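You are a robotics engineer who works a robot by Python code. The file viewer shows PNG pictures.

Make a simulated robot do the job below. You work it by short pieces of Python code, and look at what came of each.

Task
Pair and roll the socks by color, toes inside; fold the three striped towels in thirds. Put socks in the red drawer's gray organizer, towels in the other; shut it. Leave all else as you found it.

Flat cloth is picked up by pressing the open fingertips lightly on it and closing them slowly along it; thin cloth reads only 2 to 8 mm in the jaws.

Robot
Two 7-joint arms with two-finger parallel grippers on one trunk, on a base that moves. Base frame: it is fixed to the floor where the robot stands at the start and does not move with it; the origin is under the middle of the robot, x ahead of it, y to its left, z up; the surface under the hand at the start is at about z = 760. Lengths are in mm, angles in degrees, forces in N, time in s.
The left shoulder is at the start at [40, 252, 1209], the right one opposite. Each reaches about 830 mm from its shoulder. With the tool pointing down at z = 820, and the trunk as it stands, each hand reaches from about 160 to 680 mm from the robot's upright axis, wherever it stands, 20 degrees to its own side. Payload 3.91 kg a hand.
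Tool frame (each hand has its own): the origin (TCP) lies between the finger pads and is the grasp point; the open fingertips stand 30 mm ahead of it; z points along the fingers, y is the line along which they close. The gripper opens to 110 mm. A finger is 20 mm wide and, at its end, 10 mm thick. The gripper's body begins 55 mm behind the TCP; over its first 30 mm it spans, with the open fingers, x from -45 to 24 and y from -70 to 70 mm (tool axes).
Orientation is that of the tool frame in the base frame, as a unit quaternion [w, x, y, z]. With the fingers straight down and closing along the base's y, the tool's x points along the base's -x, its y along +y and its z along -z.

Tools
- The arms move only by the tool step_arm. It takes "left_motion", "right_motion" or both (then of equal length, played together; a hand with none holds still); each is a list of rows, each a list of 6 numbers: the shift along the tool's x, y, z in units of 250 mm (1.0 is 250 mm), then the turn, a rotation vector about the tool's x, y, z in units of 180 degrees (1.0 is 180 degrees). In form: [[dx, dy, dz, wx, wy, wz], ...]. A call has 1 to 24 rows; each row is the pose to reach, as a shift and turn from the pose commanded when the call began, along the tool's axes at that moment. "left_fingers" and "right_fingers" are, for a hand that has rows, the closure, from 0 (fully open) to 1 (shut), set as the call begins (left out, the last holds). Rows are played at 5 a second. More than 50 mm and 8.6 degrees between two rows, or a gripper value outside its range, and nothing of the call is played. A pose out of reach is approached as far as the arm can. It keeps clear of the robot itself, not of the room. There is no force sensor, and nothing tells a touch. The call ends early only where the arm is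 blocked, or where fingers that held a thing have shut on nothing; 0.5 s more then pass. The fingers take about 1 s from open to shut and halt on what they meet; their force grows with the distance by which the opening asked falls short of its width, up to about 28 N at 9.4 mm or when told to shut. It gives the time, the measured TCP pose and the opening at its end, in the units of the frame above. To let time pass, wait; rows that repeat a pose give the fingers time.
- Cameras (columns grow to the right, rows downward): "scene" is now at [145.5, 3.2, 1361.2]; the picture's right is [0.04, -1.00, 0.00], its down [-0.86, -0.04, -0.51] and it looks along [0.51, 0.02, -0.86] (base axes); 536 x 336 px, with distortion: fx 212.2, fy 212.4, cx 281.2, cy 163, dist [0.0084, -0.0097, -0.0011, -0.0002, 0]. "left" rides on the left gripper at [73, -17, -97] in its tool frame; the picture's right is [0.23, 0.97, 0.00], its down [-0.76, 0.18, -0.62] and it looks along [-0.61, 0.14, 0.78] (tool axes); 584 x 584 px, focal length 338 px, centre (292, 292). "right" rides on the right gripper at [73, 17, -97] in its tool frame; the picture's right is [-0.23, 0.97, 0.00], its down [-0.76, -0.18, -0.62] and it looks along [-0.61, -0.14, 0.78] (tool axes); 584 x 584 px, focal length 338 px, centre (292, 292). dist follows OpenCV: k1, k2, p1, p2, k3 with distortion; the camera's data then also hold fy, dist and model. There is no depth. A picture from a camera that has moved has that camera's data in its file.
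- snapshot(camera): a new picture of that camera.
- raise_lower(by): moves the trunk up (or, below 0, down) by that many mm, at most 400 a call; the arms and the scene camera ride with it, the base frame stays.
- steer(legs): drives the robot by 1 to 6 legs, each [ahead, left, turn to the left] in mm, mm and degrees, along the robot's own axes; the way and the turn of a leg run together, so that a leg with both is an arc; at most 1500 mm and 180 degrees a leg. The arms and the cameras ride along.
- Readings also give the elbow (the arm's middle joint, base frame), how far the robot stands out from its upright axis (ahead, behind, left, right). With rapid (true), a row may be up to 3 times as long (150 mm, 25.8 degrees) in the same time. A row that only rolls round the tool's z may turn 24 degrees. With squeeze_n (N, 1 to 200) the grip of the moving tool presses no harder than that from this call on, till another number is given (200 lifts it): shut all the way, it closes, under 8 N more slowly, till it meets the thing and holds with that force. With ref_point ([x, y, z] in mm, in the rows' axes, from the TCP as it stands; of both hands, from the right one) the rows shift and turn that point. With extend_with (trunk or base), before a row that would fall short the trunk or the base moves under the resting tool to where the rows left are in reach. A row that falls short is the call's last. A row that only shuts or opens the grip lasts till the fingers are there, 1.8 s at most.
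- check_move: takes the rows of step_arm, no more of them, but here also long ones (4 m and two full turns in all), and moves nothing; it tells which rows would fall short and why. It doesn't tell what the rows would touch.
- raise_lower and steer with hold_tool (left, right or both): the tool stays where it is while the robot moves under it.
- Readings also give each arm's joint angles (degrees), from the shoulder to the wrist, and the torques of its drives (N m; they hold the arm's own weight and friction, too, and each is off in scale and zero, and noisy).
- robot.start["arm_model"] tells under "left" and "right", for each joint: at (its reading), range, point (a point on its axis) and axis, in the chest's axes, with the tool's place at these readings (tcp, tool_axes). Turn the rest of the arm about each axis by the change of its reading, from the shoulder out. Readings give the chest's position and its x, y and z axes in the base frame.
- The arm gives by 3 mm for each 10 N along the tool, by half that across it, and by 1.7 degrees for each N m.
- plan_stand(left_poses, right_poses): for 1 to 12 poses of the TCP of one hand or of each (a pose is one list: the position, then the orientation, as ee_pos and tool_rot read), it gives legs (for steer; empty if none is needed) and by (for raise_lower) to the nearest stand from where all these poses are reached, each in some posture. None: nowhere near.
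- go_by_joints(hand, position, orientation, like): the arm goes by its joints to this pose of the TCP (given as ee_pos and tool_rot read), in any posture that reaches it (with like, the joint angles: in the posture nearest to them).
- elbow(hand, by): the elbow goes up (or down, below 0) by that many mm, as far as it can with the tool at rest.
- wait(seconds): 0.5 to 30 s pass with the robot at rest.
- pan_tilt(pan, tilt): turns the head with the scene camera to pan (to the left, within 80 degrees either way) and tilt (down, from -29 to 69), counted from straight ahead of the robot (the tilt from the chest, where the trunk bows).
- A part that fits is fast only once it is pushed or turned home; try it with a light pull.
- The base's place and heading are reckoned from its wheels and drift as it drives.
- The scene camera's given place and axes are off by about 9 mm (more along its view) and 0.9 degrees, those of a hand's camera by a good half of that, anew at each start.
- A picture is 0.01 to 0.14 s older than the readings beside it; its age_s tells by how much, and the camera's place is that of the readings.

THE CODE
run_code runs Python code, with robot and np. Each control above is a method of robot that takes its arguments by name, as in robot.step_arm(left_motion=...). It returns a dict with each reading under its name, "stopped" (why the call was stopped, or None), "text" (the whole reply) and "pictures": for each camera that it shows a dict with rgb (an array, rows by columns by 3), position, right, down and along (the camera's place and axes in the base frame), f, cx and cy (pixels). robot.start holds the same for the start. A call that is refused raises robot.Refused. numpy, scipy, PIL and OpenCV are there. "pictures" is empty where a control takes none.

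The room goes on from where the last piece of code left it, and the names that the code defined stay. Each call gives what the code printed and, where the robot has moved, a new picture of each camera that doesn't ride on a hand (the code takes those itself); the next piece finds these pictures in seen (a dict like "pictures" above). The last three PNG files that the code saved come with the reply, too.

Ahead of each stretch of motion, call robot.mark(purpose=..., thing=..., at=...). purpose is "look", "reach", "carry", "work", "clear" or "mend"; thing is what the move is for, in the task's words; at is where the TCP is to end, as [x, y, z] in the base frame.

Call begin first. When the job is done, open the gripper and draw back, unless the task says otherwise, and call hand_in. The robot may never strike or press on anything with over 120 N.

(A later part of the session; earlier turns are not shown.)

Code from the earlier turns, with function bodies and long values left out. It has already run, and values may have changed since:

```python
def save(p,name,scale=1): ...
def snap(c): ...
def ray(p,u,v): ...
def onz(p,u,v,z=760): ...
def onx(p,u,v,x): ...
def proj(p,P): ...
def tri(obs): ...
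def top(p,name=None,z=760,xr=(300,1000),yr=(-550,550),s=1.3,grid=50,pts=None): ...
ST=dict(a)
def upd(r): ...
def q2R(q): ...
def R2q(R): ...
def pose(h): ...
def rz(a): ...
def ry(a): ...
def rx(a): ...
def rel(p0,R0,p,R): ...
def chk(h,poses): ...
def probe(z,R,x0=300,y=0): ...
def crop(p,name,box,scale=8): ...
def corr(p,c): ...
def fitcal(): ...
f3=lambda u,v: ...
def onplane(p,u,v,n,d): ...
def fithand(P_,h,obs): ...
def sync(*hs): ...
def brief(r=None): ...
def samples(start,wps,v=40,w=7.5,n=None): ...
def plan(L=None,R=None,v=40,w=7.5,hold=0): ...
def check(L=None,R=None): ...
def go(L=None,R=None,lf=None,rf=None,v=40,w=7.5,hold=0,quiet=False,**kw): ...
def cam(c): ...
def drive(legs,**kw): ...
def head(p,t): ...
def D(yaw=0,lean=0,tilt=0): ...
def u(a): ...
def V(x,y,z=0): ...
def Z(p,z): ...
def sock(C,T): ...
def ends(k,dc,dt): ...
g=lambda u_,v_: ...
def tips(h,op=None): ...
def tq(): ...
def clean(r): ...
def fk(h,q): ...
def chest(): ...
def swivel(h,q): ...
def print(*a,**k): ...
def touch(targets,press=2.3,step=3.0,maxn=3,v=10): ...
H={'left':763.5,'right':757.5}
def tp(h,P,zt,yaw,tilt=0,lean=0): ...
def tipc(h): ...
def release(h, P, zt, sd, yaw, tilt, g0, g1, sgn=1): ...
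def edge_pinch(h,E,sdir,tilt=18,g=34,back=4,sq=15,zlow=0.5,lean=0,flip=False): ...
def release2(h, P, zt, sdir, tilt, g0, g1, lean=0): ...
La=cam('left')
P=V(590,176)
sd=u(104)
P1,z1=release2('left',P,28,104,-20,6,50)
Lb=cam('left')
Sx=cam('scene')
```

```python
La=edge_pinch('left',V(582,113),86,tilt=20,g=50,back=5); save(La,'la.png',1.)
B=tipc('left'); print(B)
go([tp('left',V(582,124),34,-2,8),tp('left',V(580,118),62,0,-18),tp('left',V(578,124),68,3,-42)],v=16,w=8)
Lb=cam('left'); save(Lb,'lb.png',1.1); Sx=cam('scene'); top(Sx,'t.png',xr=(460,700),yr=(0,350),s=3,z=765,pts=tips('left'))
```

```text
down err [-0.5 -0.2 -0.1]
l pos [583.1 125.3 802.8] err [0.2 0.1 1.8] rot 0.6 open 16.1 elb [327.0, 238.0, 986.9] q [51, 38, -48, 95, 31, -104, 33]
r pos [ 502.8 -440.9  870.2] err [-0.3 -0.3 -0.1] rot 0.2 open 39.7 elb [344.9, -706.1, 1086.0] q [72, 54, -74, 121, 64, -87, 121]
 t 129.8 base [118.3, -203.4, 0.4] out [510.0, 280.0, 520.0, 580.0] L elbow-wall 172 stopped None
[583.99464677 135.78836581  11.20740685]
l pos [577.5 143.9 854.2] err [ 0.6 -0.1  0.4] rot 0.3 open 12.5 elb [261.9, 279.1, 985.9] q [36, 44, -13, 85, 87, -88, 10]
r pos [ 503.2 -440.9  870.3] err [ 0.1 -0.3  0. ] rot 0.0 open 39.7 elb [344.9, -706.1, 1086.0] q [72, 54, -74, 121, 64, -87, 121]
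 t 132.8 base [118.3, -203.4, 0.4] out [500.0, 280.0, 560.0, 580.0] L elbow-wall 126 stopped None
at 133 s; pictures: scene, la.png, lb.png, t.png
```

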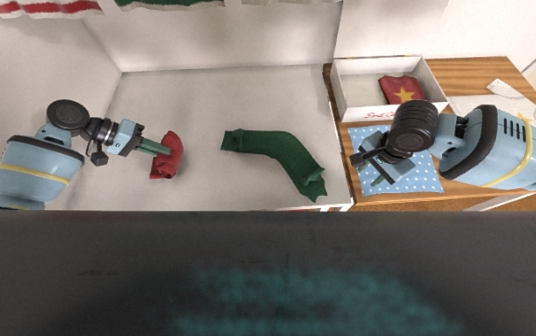

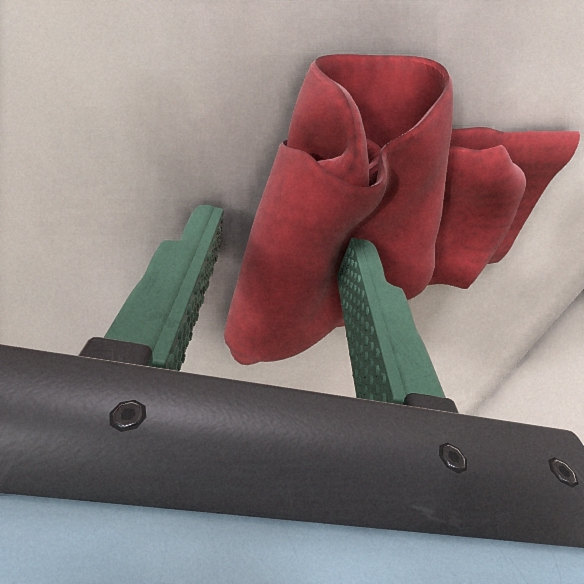

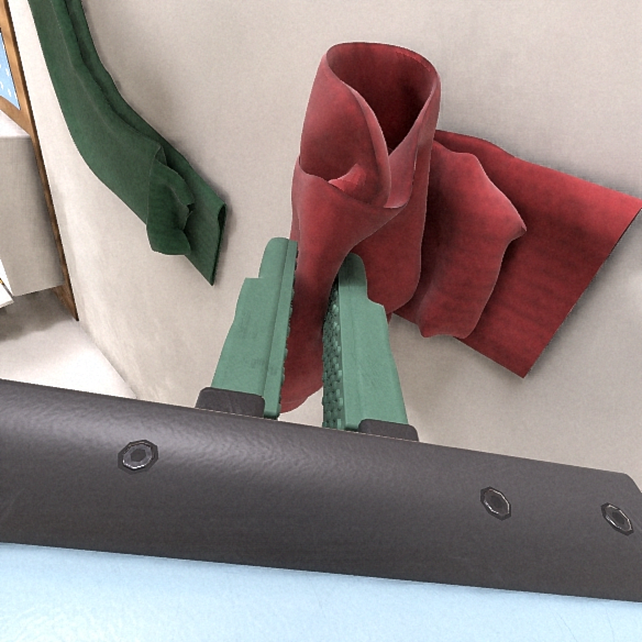

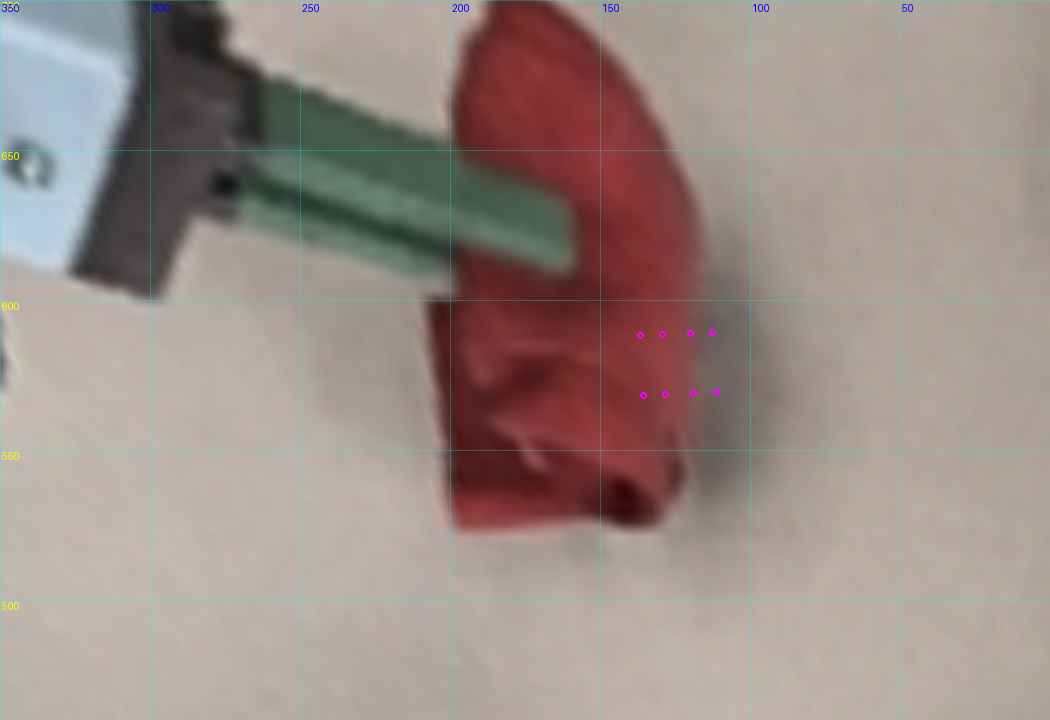

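```python
brief()
go([tp('left',V(575,152),56,4,-44),tp('left',V(573,182),36,5,-42)],v=12,w=8)
La=cam('left'); save(La,'la.png',1.)
P=V(573,184)
go([tp('left',P,31,5,-22)],v=10,w=8,quiet=True)
robot.mark(purpose='clear',thing='red sock roll',at=[575,170,880])
P1,z1=release2('left',P,31,95,-22,13,62)
go([tp('left',P1+V(0,4),z1+28,3,-14),tp('left',V(575,150),85,-5,0)],v=20,w=8)
Lb=cam('left'); save(Lb,'l.png',1.3); top(Lb,'tl.png',xr=(470,700),yr=(40,320),s=3,z=780)
```

```text
l pos [577.5 143.9 854.2] err [ 0.6 -0.1  0.4] rot 0.3 open 12.5 elb [261.9, 279.1, 985.9] q [36, 44, -13, 85, 87, -88, 10]
r pos [ 503.2 -440.9  870.3] err [ 0.1 -0.3  0. ] rot 0.0 open 39.7 elb [344.9, -706.1, 1086.0] q [72, 54, -74, 121, 64, -87, 121]
 t 132.8 base [118.3, -203.4, 0.4] out [500.0, 280.0, 560.0, 580.0] L elbow-wall 126 stopped None
l pos [571.2 202.  821.5] err [-0.1  0.  -0.3] rot 0.1 open 12.5 elb [256.1, 286.1, 990.8] q [35, 46, -11, 75, 89, -88, 0]
r pos [ 503.1 -440.8  870.2] err [ 0.  -0.2 -0.1] rot 0.0 open 39.7 elb [344.9, -706.1, 1086.0] q [72, 54, -74, 121, 64, -87, 121]
 t 134.4 base [118.3, -203.4, 0.4] out [500.0, 280.0, 600.0, 580.0] L elbow-wall 118 stopped None
l pos [574.4 149.6 878.5] err [-0.6 -0.4  0. ] rot 0.2 open 61.9 elb [302.0, 284.9, 1017.2] q [49, 47, -32, 102, 56, -103, 26]
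r pos [ 503.1 -440.8  870.2] err [ 0.  -0.2 -0.1] rot 0.2 open 39.7 elb [344.9, -706.1, 1086.0] q [72, 54, -74, 121, 64, -87, 121]
 t 138.5 base [118.3, -203.4, 0.4] out [510.0, 280.0, 560.0, 580.0] L elbow-wall 123 stopped None
at 138 s; pictures: scene, la.png, l.png, tl.png
```

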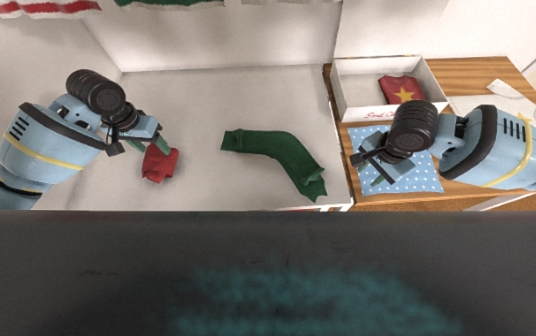

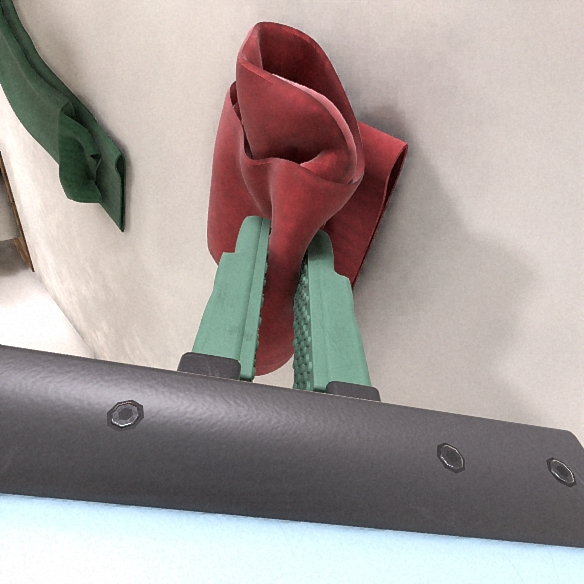

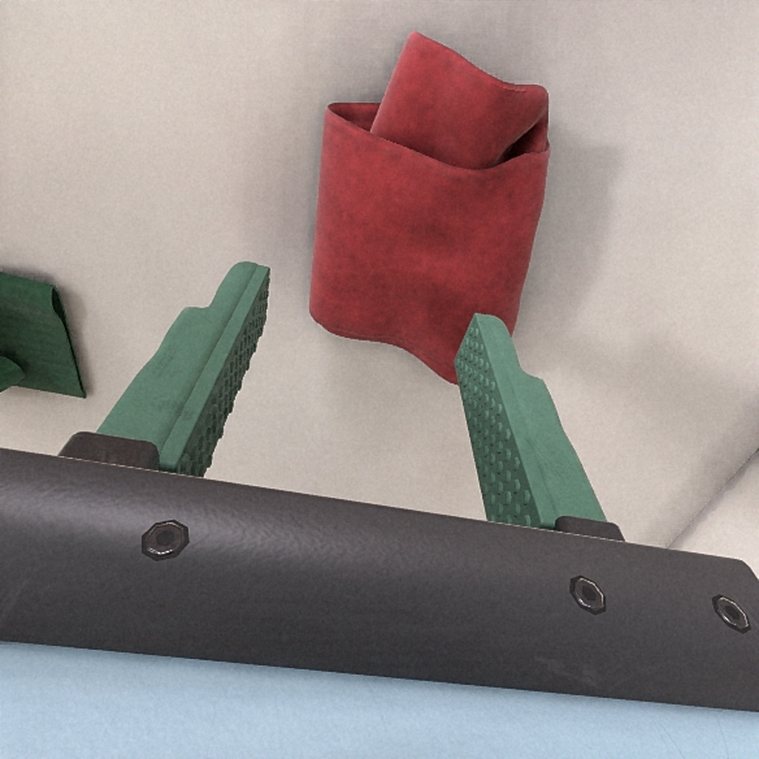

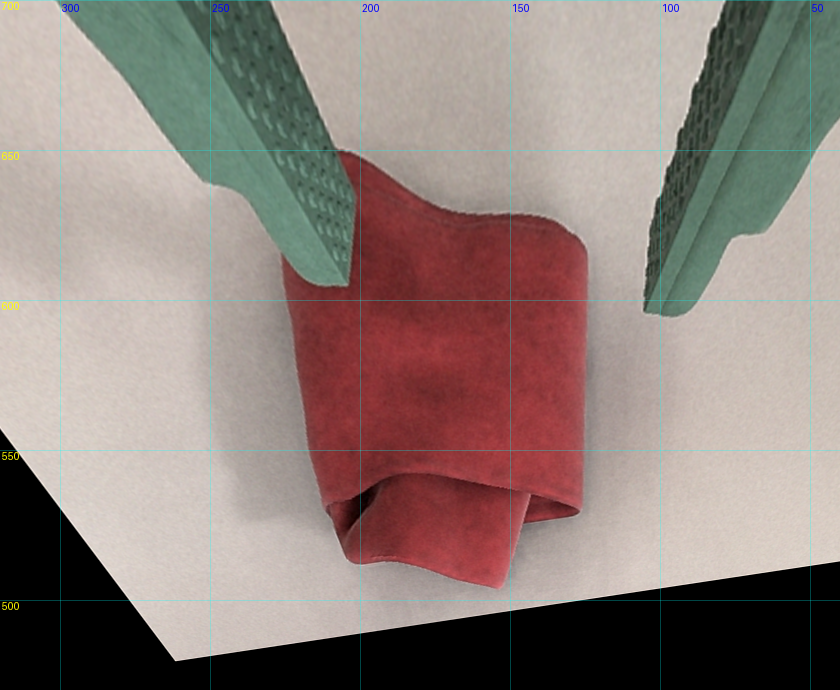

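```python
sd=u(32); yaw=-58; T=V(467.5,-323.5); nd=V(sd[1],-sd[0])
P=T+48*sd+2*nd
Lp=[tp('left',V(540,-60),95,-35,0),tp('left',P,52,yaw,5)]
Rp=[(V(460,-540,910),D(-45,10)),(V(430,-600,940),D(-35,25))]
print(check(Lp+[tp('left',P,3,yaw,5),tp('left',P+40*sd,45,yaw,-45),tp('left',P+100*sd,45,yaw,-48)],None)); print(check(None,Rp))
robot.mark(purpose='reach',thing='toes of the green socks',at=[508,-300,797])
go(Lp,Rp,lf=82,v=42,w=8); print(swivel('left',ST['left_joint angles']))
Lb=cam('left'); save(Lb,'l.png',1.2); top(Lb,'tl.png',xr=(420,680),yr=(-400,-140),s=3,z=766,pts=tips('left'))
```

```text
left hand would fall short: row 3, 5 (row 3: the arm would meet the other arm; short by 49.0 mm and 0.0 degrees; the last pose is in reach with the trunk moved by -150.0 mm; with extend_with the robot looks for a place from which the rows are in reach)
right hand would fall short: row 2 (row 2: joint 4 at its end (1 is at the shoulder); short by 17.0 mm and 4.0 degrees; the last pose is in reach with the trunk moved by -300.0 mm; with extend_with the robot looks for a place from which the rows are in reach)
NOTE ['right hand out of reach, approached as far as the arm can: row 11 (row 11: joint 4 at its end (1 is at the shoulder); short by 5.0 mm and 1.0 degrees)']
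l pos [ 512.3 -261.9  852.1] err [ 5.3 39.2  6.7] rot 4.0 open 82.0 elb [433.0, 29.1, 1017.1] q [72, 1, -79, 89, 50, -100, 27]
r pos [ 437.8 -587.3  932.7] err [ 7.8 12.7 -7.3] rot 4.2 open 39.7 elb [203.3, -783.9, 1188.9] q [70, 88, -76, 144, 48, -80, 100]
 t 141.2 base [118.3, -203.5, 0.4] out [450.0, 280.0, 310.0, 650.0] L elbow-wall 388 stopped None
Traceback (most recent call last):
  File "code52", line 8, in <module>
    go(Lp,Rp,lf=82,v=42,w=8); print(swivel('left',ST['left_joint angles']))
    ~~^^^^^^^^^^^^^^^^^^^^^^
  File "code11", line 66, in go
    brief(); sync(*out.keys()); raise RuntimeError('stopped: %s'%r['stopped'])
                                ^^^^^^^^^^^^^^^^^^^^^^^^^^^^^^^^^^^^^^^^^^^^^^
RuntimeError: stopped: None
at 141 s; pictures: scene
```

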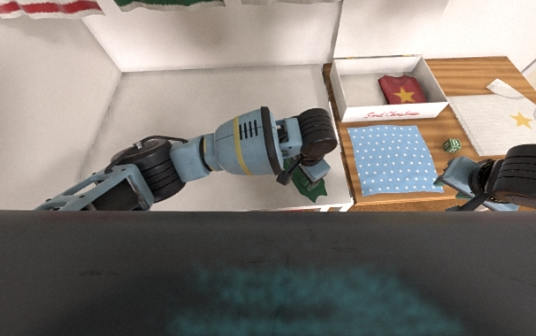

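```python
_go=go
def go(L=None,R=None,nocheck=False,**kw):
    if not nocheck:
        t=check(L,R)
        if 'every row is in reach' not in t or 'fall short' in t: raise RuntimeError('CHECK: '+t)
    return _go(L,R,**kw)
print(check([tp('left',P,3,yaw,5),tp('left',P+40*sd,45,yaw,-45),tp('left',P+80*sd,25,yaw,-45),tp('left',P+100*sd,45,yaw,-42)]))
go([tp('left',P,45,yaw,5)],v=30)
Lb=cam('left'); save(Lb,'l.png',1.2); top(Lb,'tl.png',xr=(420,680),yr=(-400,-140),s=3,z=766,pts=tips('left'))
```

```text
left hand would fall short: row 3 (row 3: the arm is stretched; short by 9.0 mm and 0.0 degrees; the last pose is in reach with the trunk moved by -100.0 mm; with extend_with the robot looks for a place from which the rows are in reach)
l pos [ 506.9 -300.5  838.5] err [-0.1  0.6  0.1] rot 0.6 open 82.0 elb [427.9, -7.0, 1016.9] q [72, -5, -81, 82, 48, -97, 24]
r pos [ 438.2 -586.7  932.9] err [0.4 0.6 0.2] rot 0.2 open 39.7 elb [203.1, -784.0, 1188.0] q [70, 88, -76, 144, 48, -80, 100]
 t 142.2 base [118.3, -203.4, 0.4] out [440.0, 280.0, 310.0, 650.0] L elbow-wall 423 stopped None
at 142 s; pictures: scene, l.png, tl.png
```

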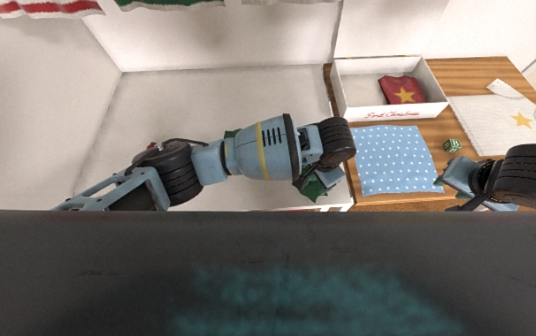

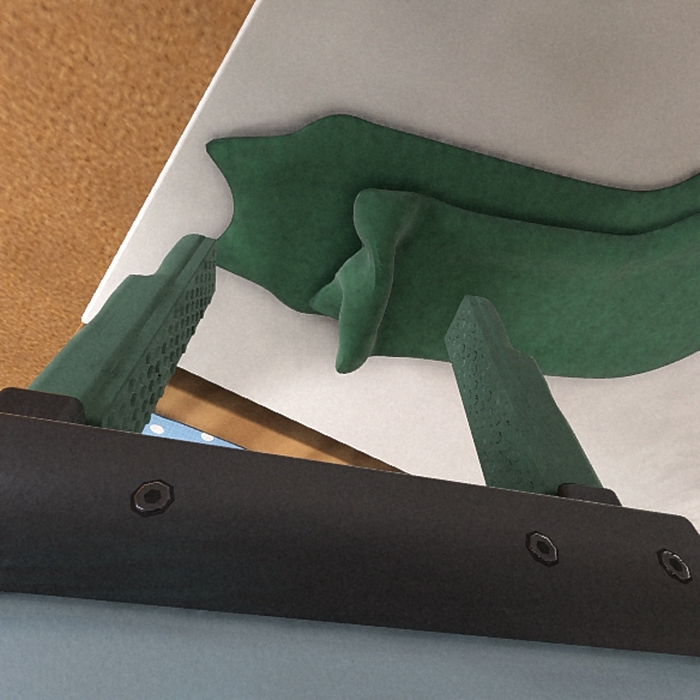

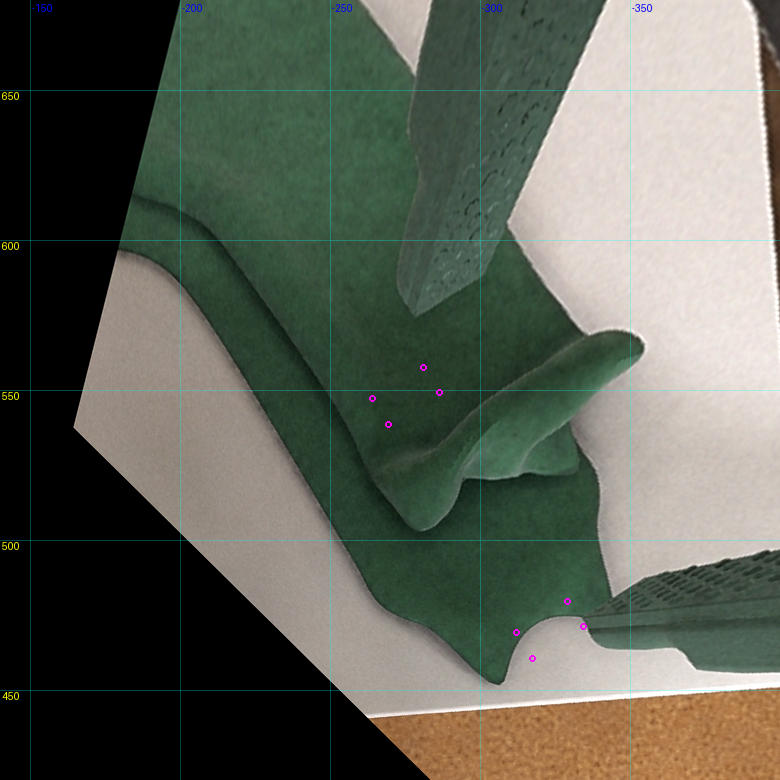

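```python
P=T+44*sd+1*nd
t=tp('left',P,4,yaw,5)
zc=touch({'left':(t[0],t[0][2],t[1])},press=2.5,v=14)
H0=H['left']; H['left']=float(zc['left']-29.9-3.9); print('table',H['left'])
robot.mark(purpose='work',thing='roll the green socks from the toes',at=[590,-250,805])
go([tp('left',P+12*sd,1.5,yaw,4),tp('left',P+26*sd,1,yaw,3)],lf=0,v=6,hold=2,squeeze_n=12)
Lb=cam('left'); save(Lb,'l.png',1.2)
```

```text
left cmd 794.9 meas 796.1 tq [18.1, -2.44, 3.59, 2.89]
left cmd 791.9 meas 795.7 tq [14.4, -2.35, 2.06, 1.36]
table 761.9000000000001
l pos [ 526.7 -287.8  794.5] err [0.6 0.3 1.6] rot 0.5 open 38.8 elb [423.0, 0.8, 1008.1] q [70, -4, -82, 75, 48, -90, 18]
r pos [ 438.  -586.9  932.8] err [0.2 0.4 0.1] rot 0.2 open 39.7 elb [202.9, -783.8, 1188.9] q [70, 88, -76, 144, 48, -80, 100]
 t 146.3 base [118.3, -203.4, 0.4] out [460.0, 280.0, 310.0, 650.0] L elbow-wall 415 stopped None
at 146 s; pictures: scene, l.png
```

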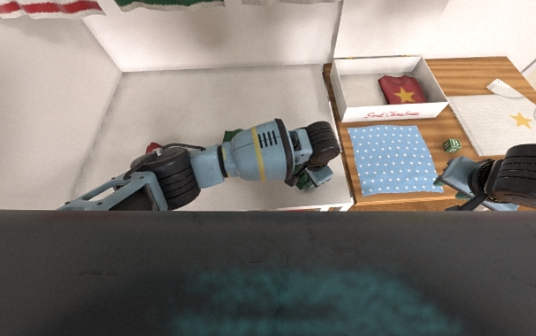

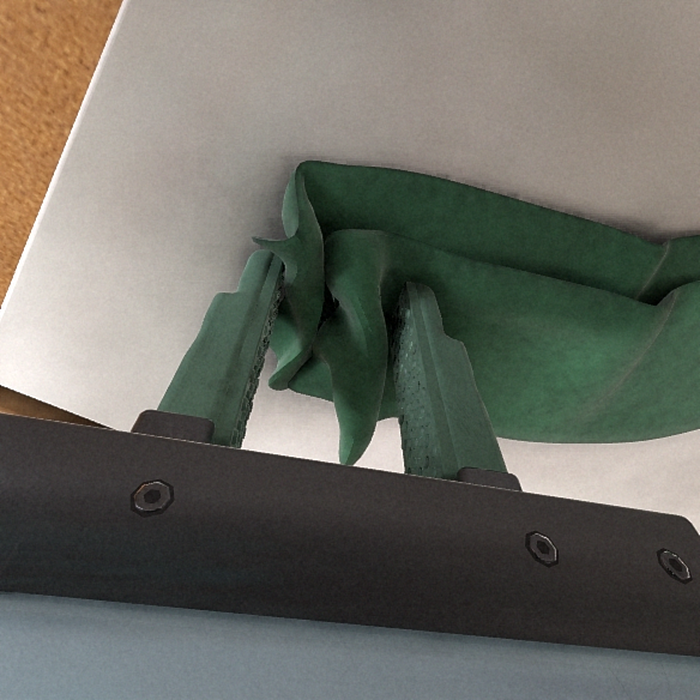

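```python
go([tp('left',P+24*sd,3,yaw,3)],lf=0,hold=1,squeeze_n=15)
B=tipc('left'); La=cam('left'); save(La,'la.png',1.)
L=[tp('left',B-3*sd,22,yaw,-8,3),tp('left',B+5*sd,42,yaw,-25,6),tp('left',B+25*sd,46,yaw,-38,10),tp('left',B+46*sd,34,yaw,-42,12),tp('left',B+54*sd,21,yaw,-42,12)]
print(check(L+[tp('left',B+75*sd,42,yaw,-35,12)]))
go(L,v=22,w=8)
Lb=cam('left'); save(Lb,'l.png',1.2)
```

```text
l pos [ 524.4 -288.6  795.6] err [0.  0.5 0.7] rot 0.3 open 8.3 elb [422.1, 1.0, 1008.0] q [70, -4, -82, 76, 48, -90, 19]
r pos [ 438.1 -586.9  932.7] err [0.3 0.4 0. ] rot 0.2 open 39.7 elb [202.9, -783.8, 1188.9] q [70, 88, -76, 144, 48, -80, 100]
 t 149.1 base [118.3, -203.4, 0.4] out [460.0, 280.0, 310.0, 650.0] L elbow-wall 415 stopped None
every row is in reach
l pos [ 585.  -243.2  804.6] err [ 0.   0.4 -0.1] rot 0.5 open 7.7 elb [420.8, 31.0, 1000.9] q [67, 1, -56, 50, 83, -86, -19]
r pos [ 438.  -586.9  932.9] err [0.2 0.4 0.2] rot 0.2 open 39.7 elb [202.9, -783.8, 1188.9] q [70, 88, -76, 144, 48, -80, 100]
 t 151.7 base [118.3, -203.4, 0.4] out [610.0, 280.0, 320.0, 650.0] L elbow-wall 385 stopped None
at 152 s; pictures: scene, la.png, l.png
```

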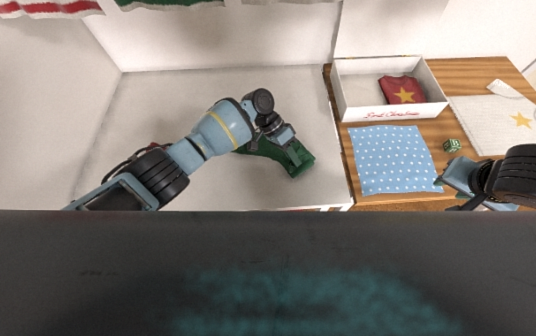

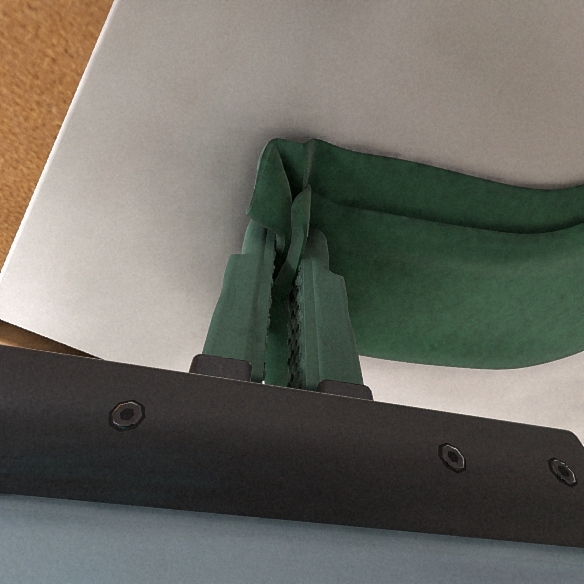

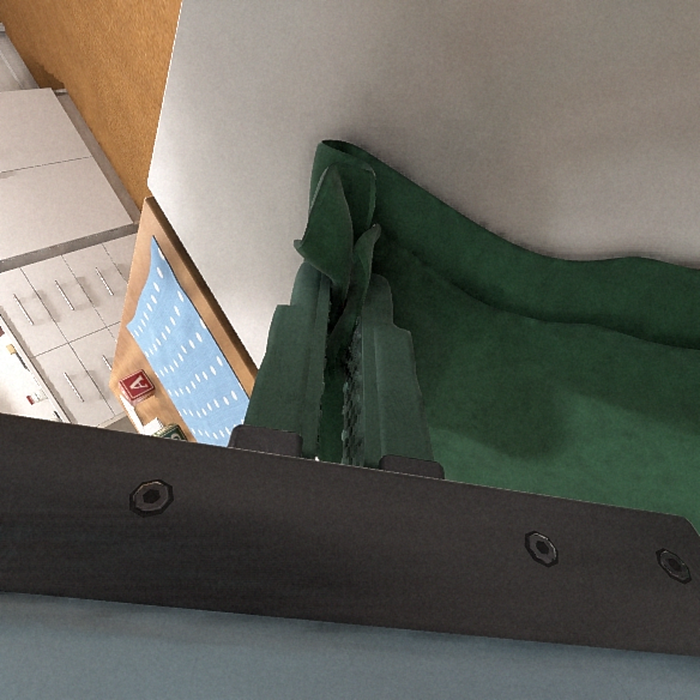

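```python
Pf=B+54*sd; a=np.radians(42); d=26
P1=Pf-d*np.cos(a)*sd; z1=21+d*np.sin(a)
go([tp('left',P1,z1,yaw,-42,12)],lf=60,v=10,quiet=True)
go([tp('left',P1+28*sd,z1+2,yaw,-34,10),tp('left',P1+42*sd,42,yaw,-12,4)],v=14,w=8)
Lb=cam('left'); save(Lb,'l.png',1.3); top(Lb,'tl.png',xr=(470,720),yr=(-380,-120),s=3,z=775,pts=tips('left'))
```

```text
l pos [ 595.1 -242.   833.4] err [0.1 0.2 0.2] rot 0.6 open 59.8 elb [439.9, 41.8, 1026.9] q [73, 3, -70, 69, 63, -87, 1]
r pos [ 438.1 -587.1  932.6] err [ 0.3  0.2 -0.1] rot 0.2 open 39.7 elb [202.9, -783.8, 1188.9] q [70, 88, -76, 144, 48, -80, 100]
 t 154.1 base [118.3, -203.4, 0.4] out [560.0, 280.0, 320.0, 650.0] L elbow-wall 376 stopped None
at 154 s; pictures: scene, l.png, tl.png
```

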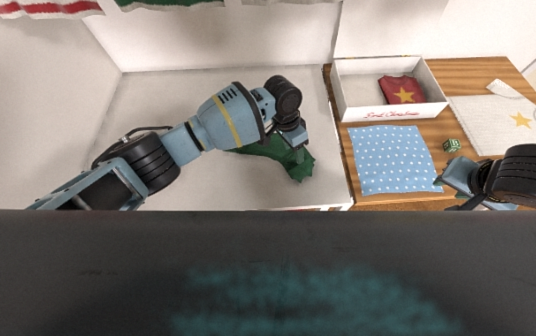

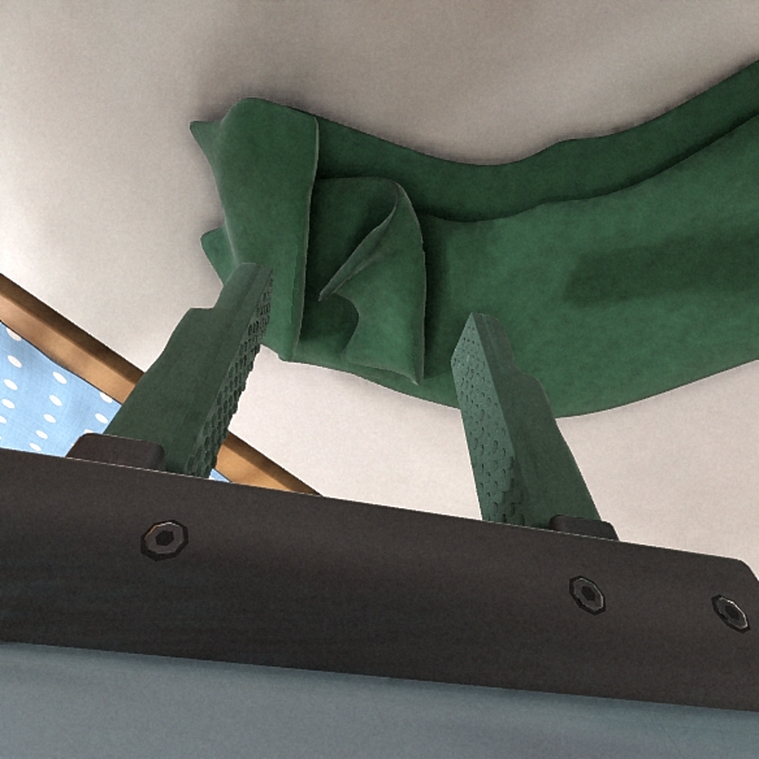

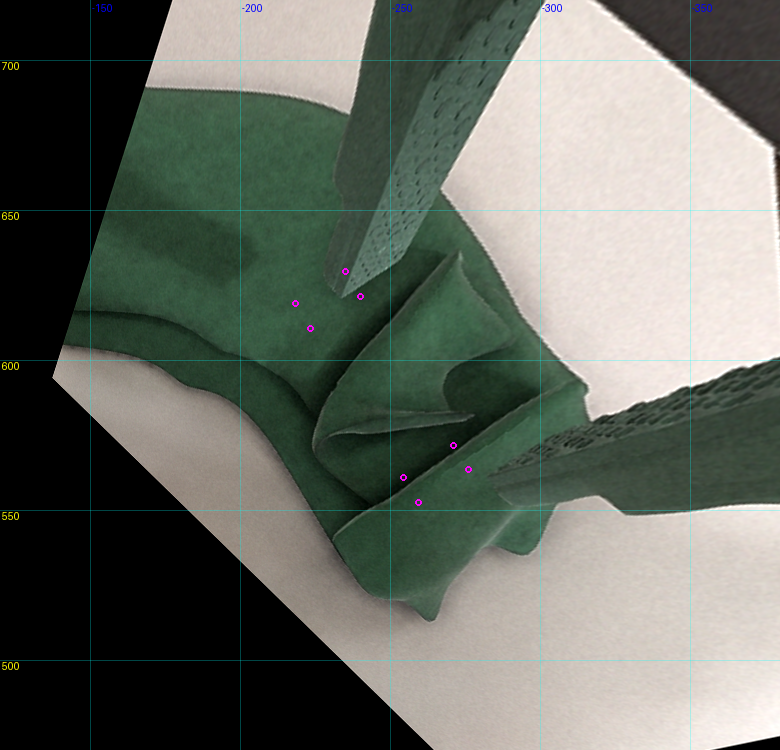

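```python
def sn(s,n=9): return B+s*sd+n*nd
go([tp('left',sn(45),38,yaw,-3),tp('left',sn(35),16,yaw,-3),tp('left',sn(45),14.5,yaw,-3),tp('left',sn(85),14.5,yaw,-3)],v=14,w=8)
La=cam('left'); save(La,'la.png',1.2)
```

```text
l pos [ 604.1 -249.1  806.3] err [ 0.1  0.5 -0.1] rot 0.6 open 59.6 elb [441.9, 11.9, 1034.0] q [75, -2, -76, 62, 58, -86, 2]
r pos [ 437.9 -587.   932.5] err [ 0.1  0.3 -0.2] rot 0.2 open 39.7 elb [202.9, -783.8, 1188.9] q [70, 88, -76, 144, 48, -80, 100]
 t 156.5 base [118.3, -203.4, 0.4] out [550.0, 280.0, 310.0, 650.0] L elbow-wall 405 stopped None
at 157 s; pictures: scene, la.png
```

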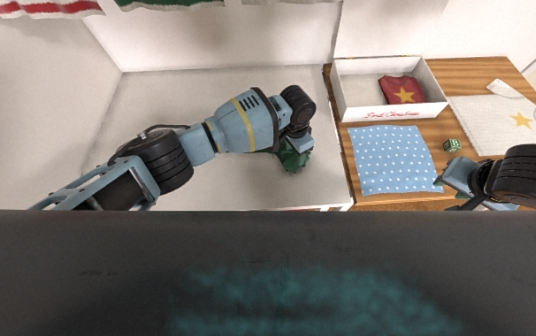

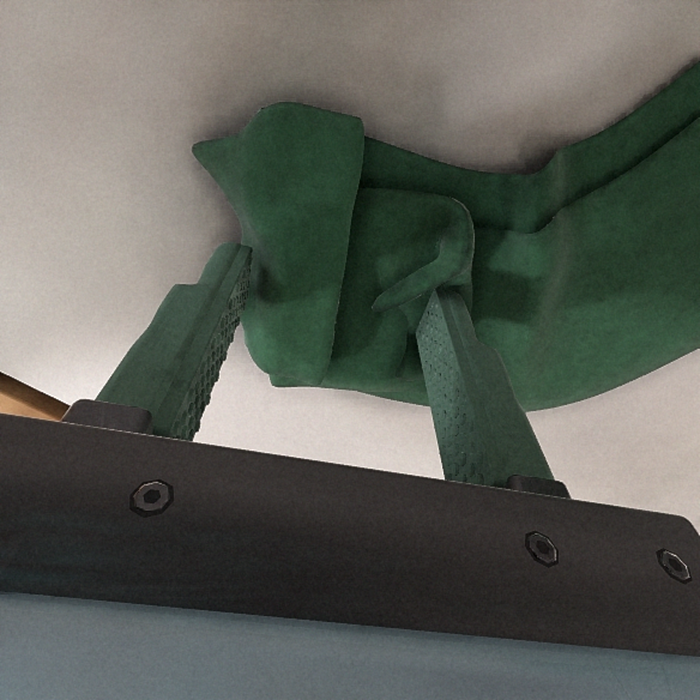

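```python
top(La,'tl.png',xr=(490,740),yr=(-350,-110),s=3.2,z=773,pts=tips('left')); Sx=cam('scene'); crop(Sx,'c.png',(215,100,335,190),8)
```

```text
at 157 s; pictures: tl.png, c.png
```

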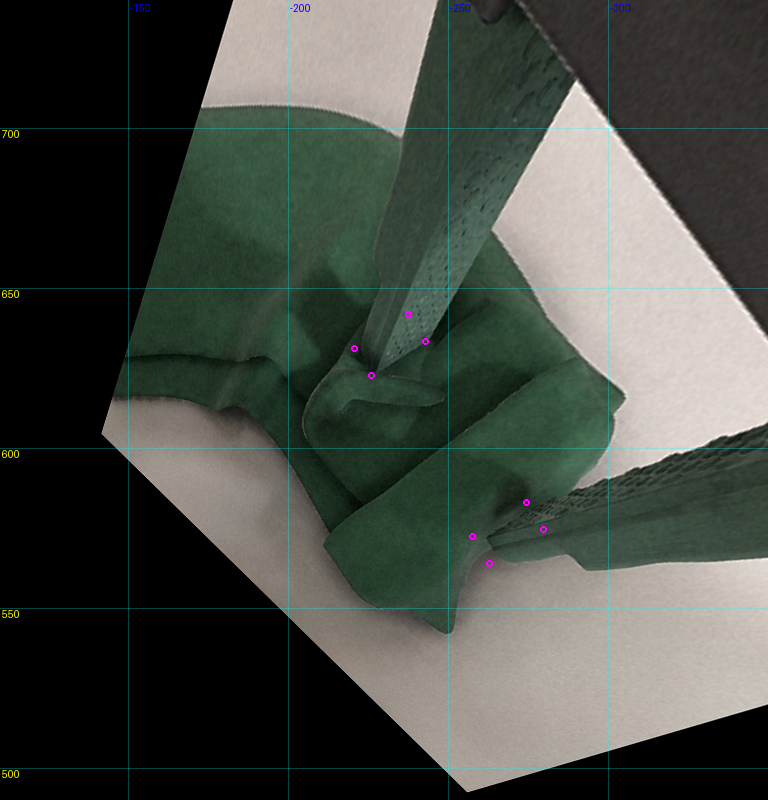

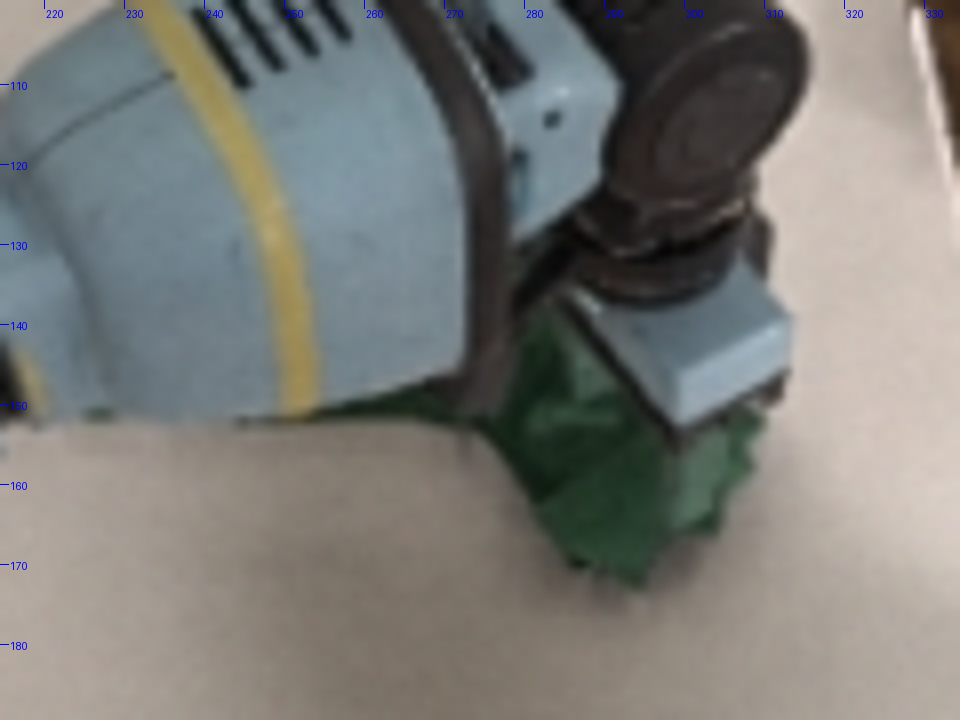

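```python
t=tipc('left')
go([tp('left',t-6*sd,42,yaw,4)],v=20,quiet=True)
Lb=cam('left'); top(Lb,'tl.png',xr=(490,740),yr=(-350,-110),s=3.2,z=771,pts=tips('left'))
La=edge_pinch('left',V(575,-268),36,tilt=18,g=36,back=4); save(La,'la.png',1.1)
Lb=cam('left'); save(Lb,'l.png',1.2)
```

```text
down err [-0.6 -0.7  0.8]
l pos [ 581.7 -263.2  797. ] err [0.4 0.2 0.5] rot 0.3 open 10.3 elb [433.8, -8.9, 1027.0] q [74, -6, -87, 70, 39, -90, 22]
r pos [ 437.8 -586.8  932.6] err [ 0.   0.5 -0.1] rot 0.2 open 39.7 elb [202.9, -783.8, 1188.9] q [70, 88, -76, 144, 48, -80, 100]
 t 160.3 base [118.3, -203.4, 0.4] out [500.0, 280.0, 310.0, 650.0] L elbow-wall 426 stopped None
at 161 s; pictures: scene, tl.png, la.png, l.png
```

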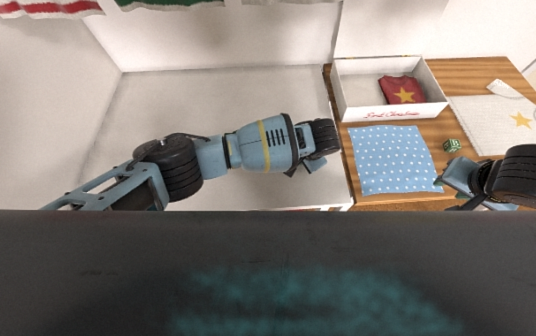

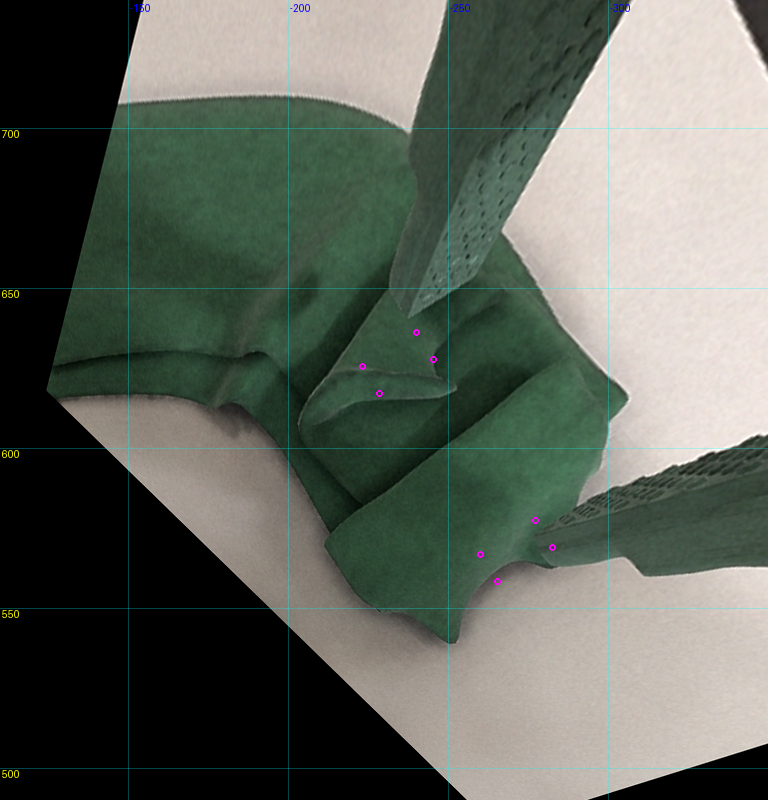

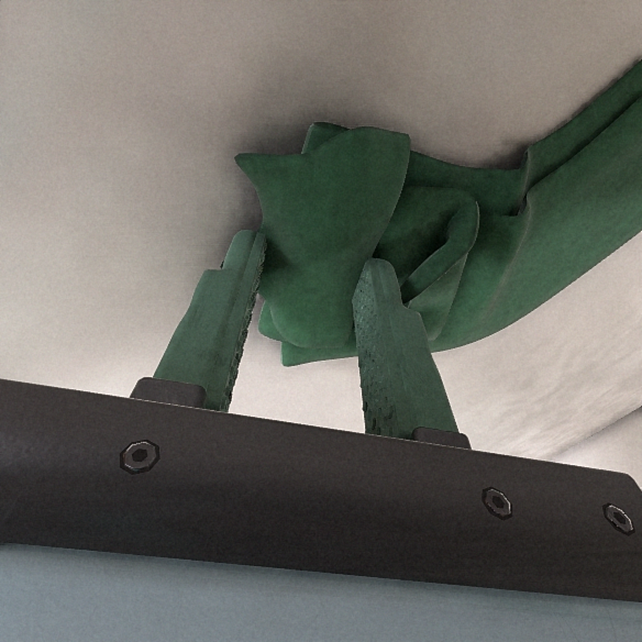

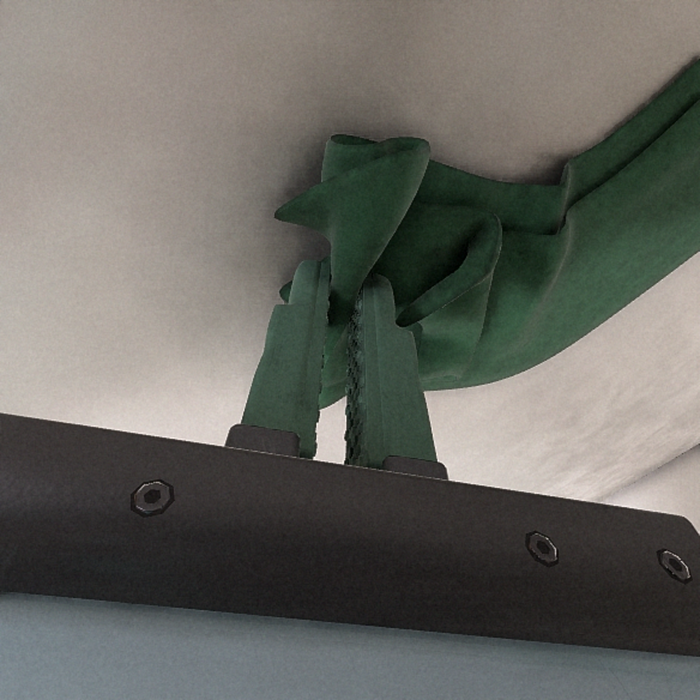

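```python
B=tipc('left'); print(B); sd=u(34); yaw=-56
go([tp('left',B-18*sd,24,yaw,10),tp('left',B-22*sd,52,yaw,-10,3),tp('left',B-12*sd,68,yaw,-42,10)],v=16,w=8)
Lb=cam('left'); save(Lb,'l.png',1.3); Sx=cam('scene'); crop(Sx,'c.png',(215,100,335,190),8); top(Lb,'tl.png',xr=(490,740),yr=(-350,-110),s=3.2,z=765,pts=tips('left'))
```

```text
[ 589.26928909 -257.88220885    6.56183327]
l pos [ 592.6 -249.5  852. ] err [-0.2 -0.3  0.1] rot 0.3 open 7.4 elb [432.9, 35.1, 1016.0] q [70, 1, -56, 54, 84, -90, -12]
r pos [ 437.9 -587.1  932.6] err [ 0.1  0.2 -0.1] rot 0.2 open 39.7 elb [202.9, -783.8, 1188.9] q [70, 88, -76, 144, 48, -80, 100]
 t 163.6 base [118.3, -203.4, 0.4] out [620.0, 280.0, 320.0, 650.0] L elbow-wall 382 stopped None
at 164 s; pictures: scene, l.png, c.png, tl.png
```

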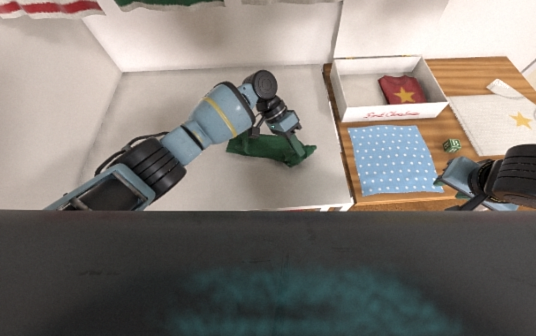

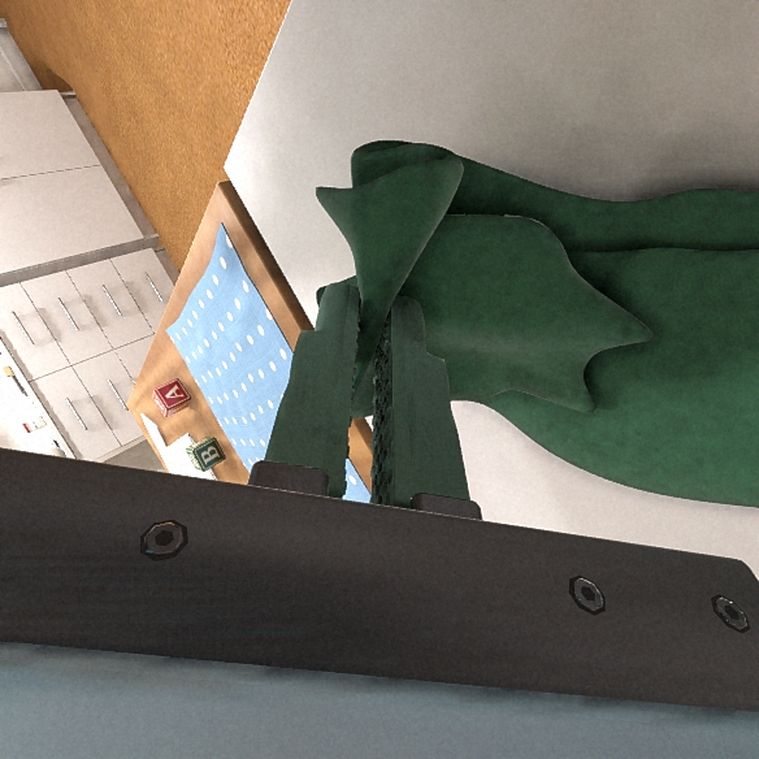

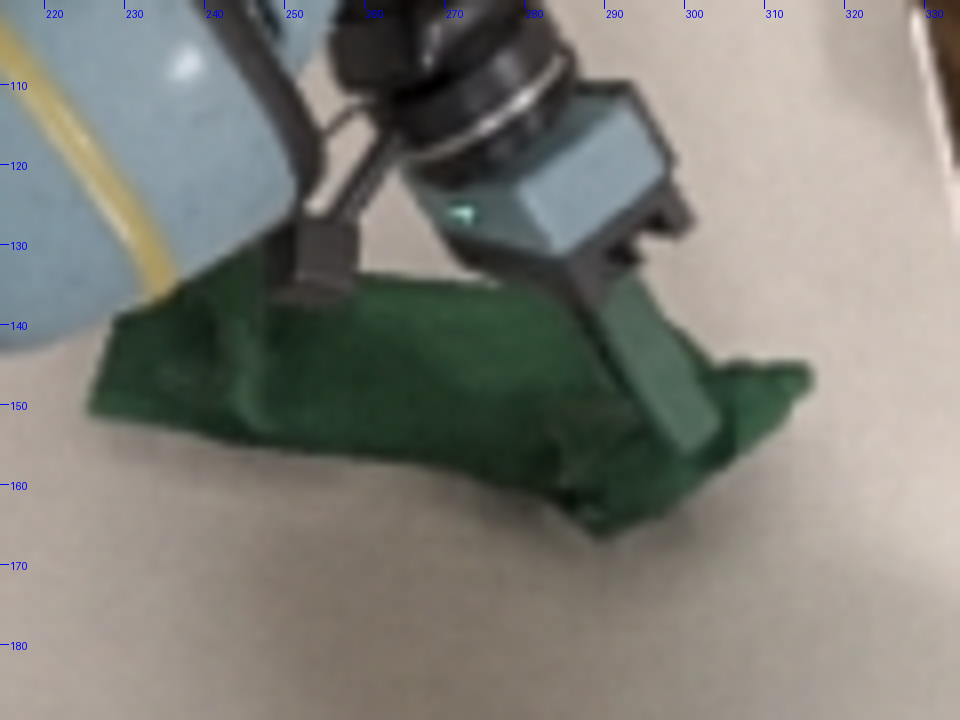

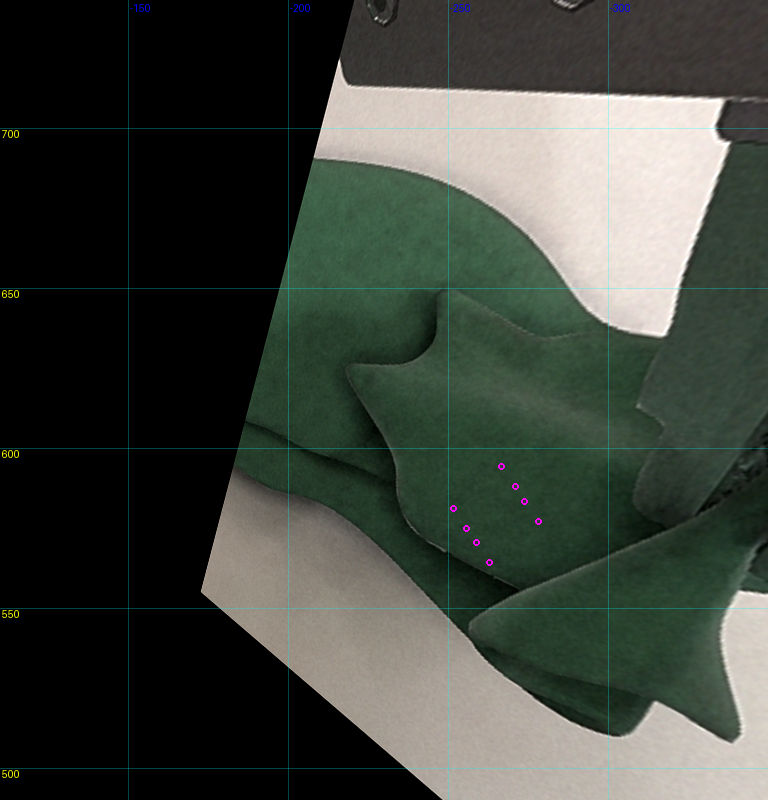

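```python
go([tp('left',V(588,-252),86,-38,-62,0)],v=12,w=7)
Lb=cam('left'); save(Lb,'l.png',1.2); Sx=cam('scene'); crop(Sx,'c.png',(215,100,335,190),8)
```

```text
l pos [ 604.4 -231.1  861.7] err [ 0.1  0.  -0.3] rot 0.3 open 7.3 elb [434.0, 26.1, 1019.0] q [70, -1, -46, 39, 95, -95, -12]
r pos [ 438.  -587.   932.6] err [ 0.2  0.3 -0.1] rot 0.2 open 39.7 elb [202.9, -783.8, 1188.9] q [70, 88, -76, 144, 48, -80, 100]
 t 165.1 base [118.3, -203.4, 0.4] out [640.0, 280.0, 320.0, 650.0] L elbow-wall 391 stopped None
at 165 s; pictures: scene, l.png, c.png
```

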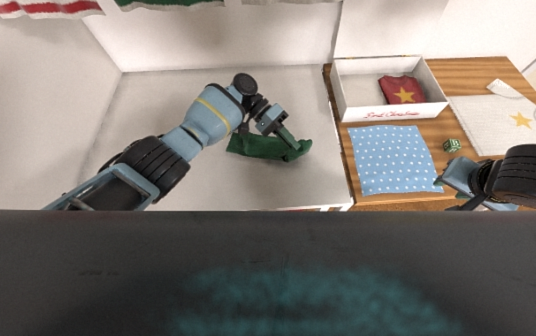

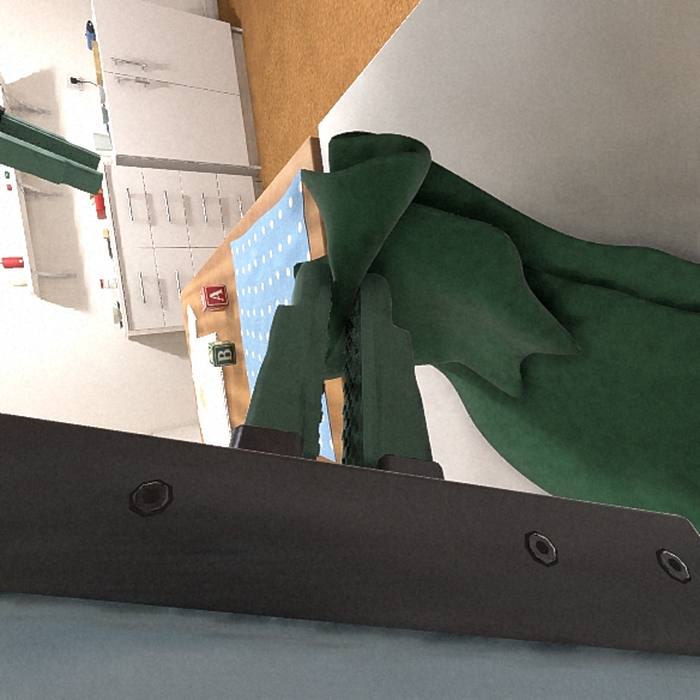

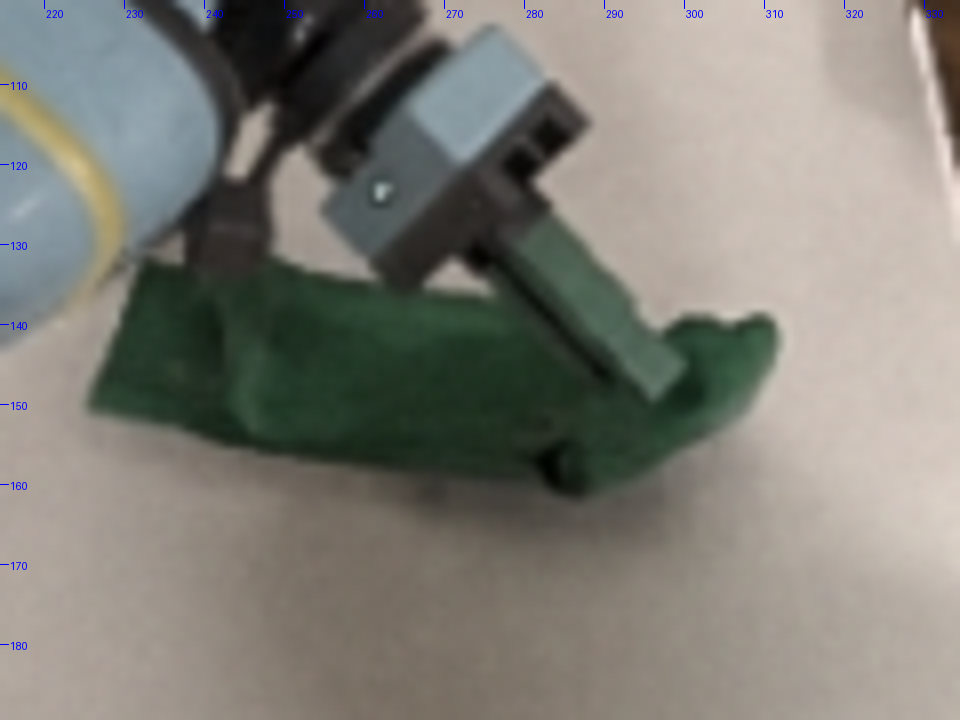

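```python
go([tp('left',V(593,-243),68,-35,-60),tp('left',V(603,-224),50,-30,-54),tp('left',V(613,-204),35,-26,-47),tp('left',V(616,-197),27,-25,-43)],v=12,w=7)
Lb=cam('left'); save(Lb,'l.png',1.2); Sx=cam('scene'); top(Sx,'t.png',xr=(520,760),yr=(-330,30),s=3,z=768,pts=tips('left'))
```

```text
l pos [ 624.3 -178.   809.7] err [-0.3  0.5 -1.1] rot 0.3 open 7.0 elb [414.0, 89.8, 995.1] q [65, 11, -52, 57, 84, -81, 3]
r pos [ 437.9 -587.   932.6] err [ 0.1  0.3 -0.1] rot 0.2 open 39.7 elb [202.9, -783.8, 1188.9] q [70, 88, -76, 144, 48, -80, 100]
 t 167.4 base [118.3, -203.4, 0.4] out [620.0, 280.0, 370.0, 650.0] L elbow-wall 326 stopped None
at 167 s; pictures: scene, l.png, t.png
```

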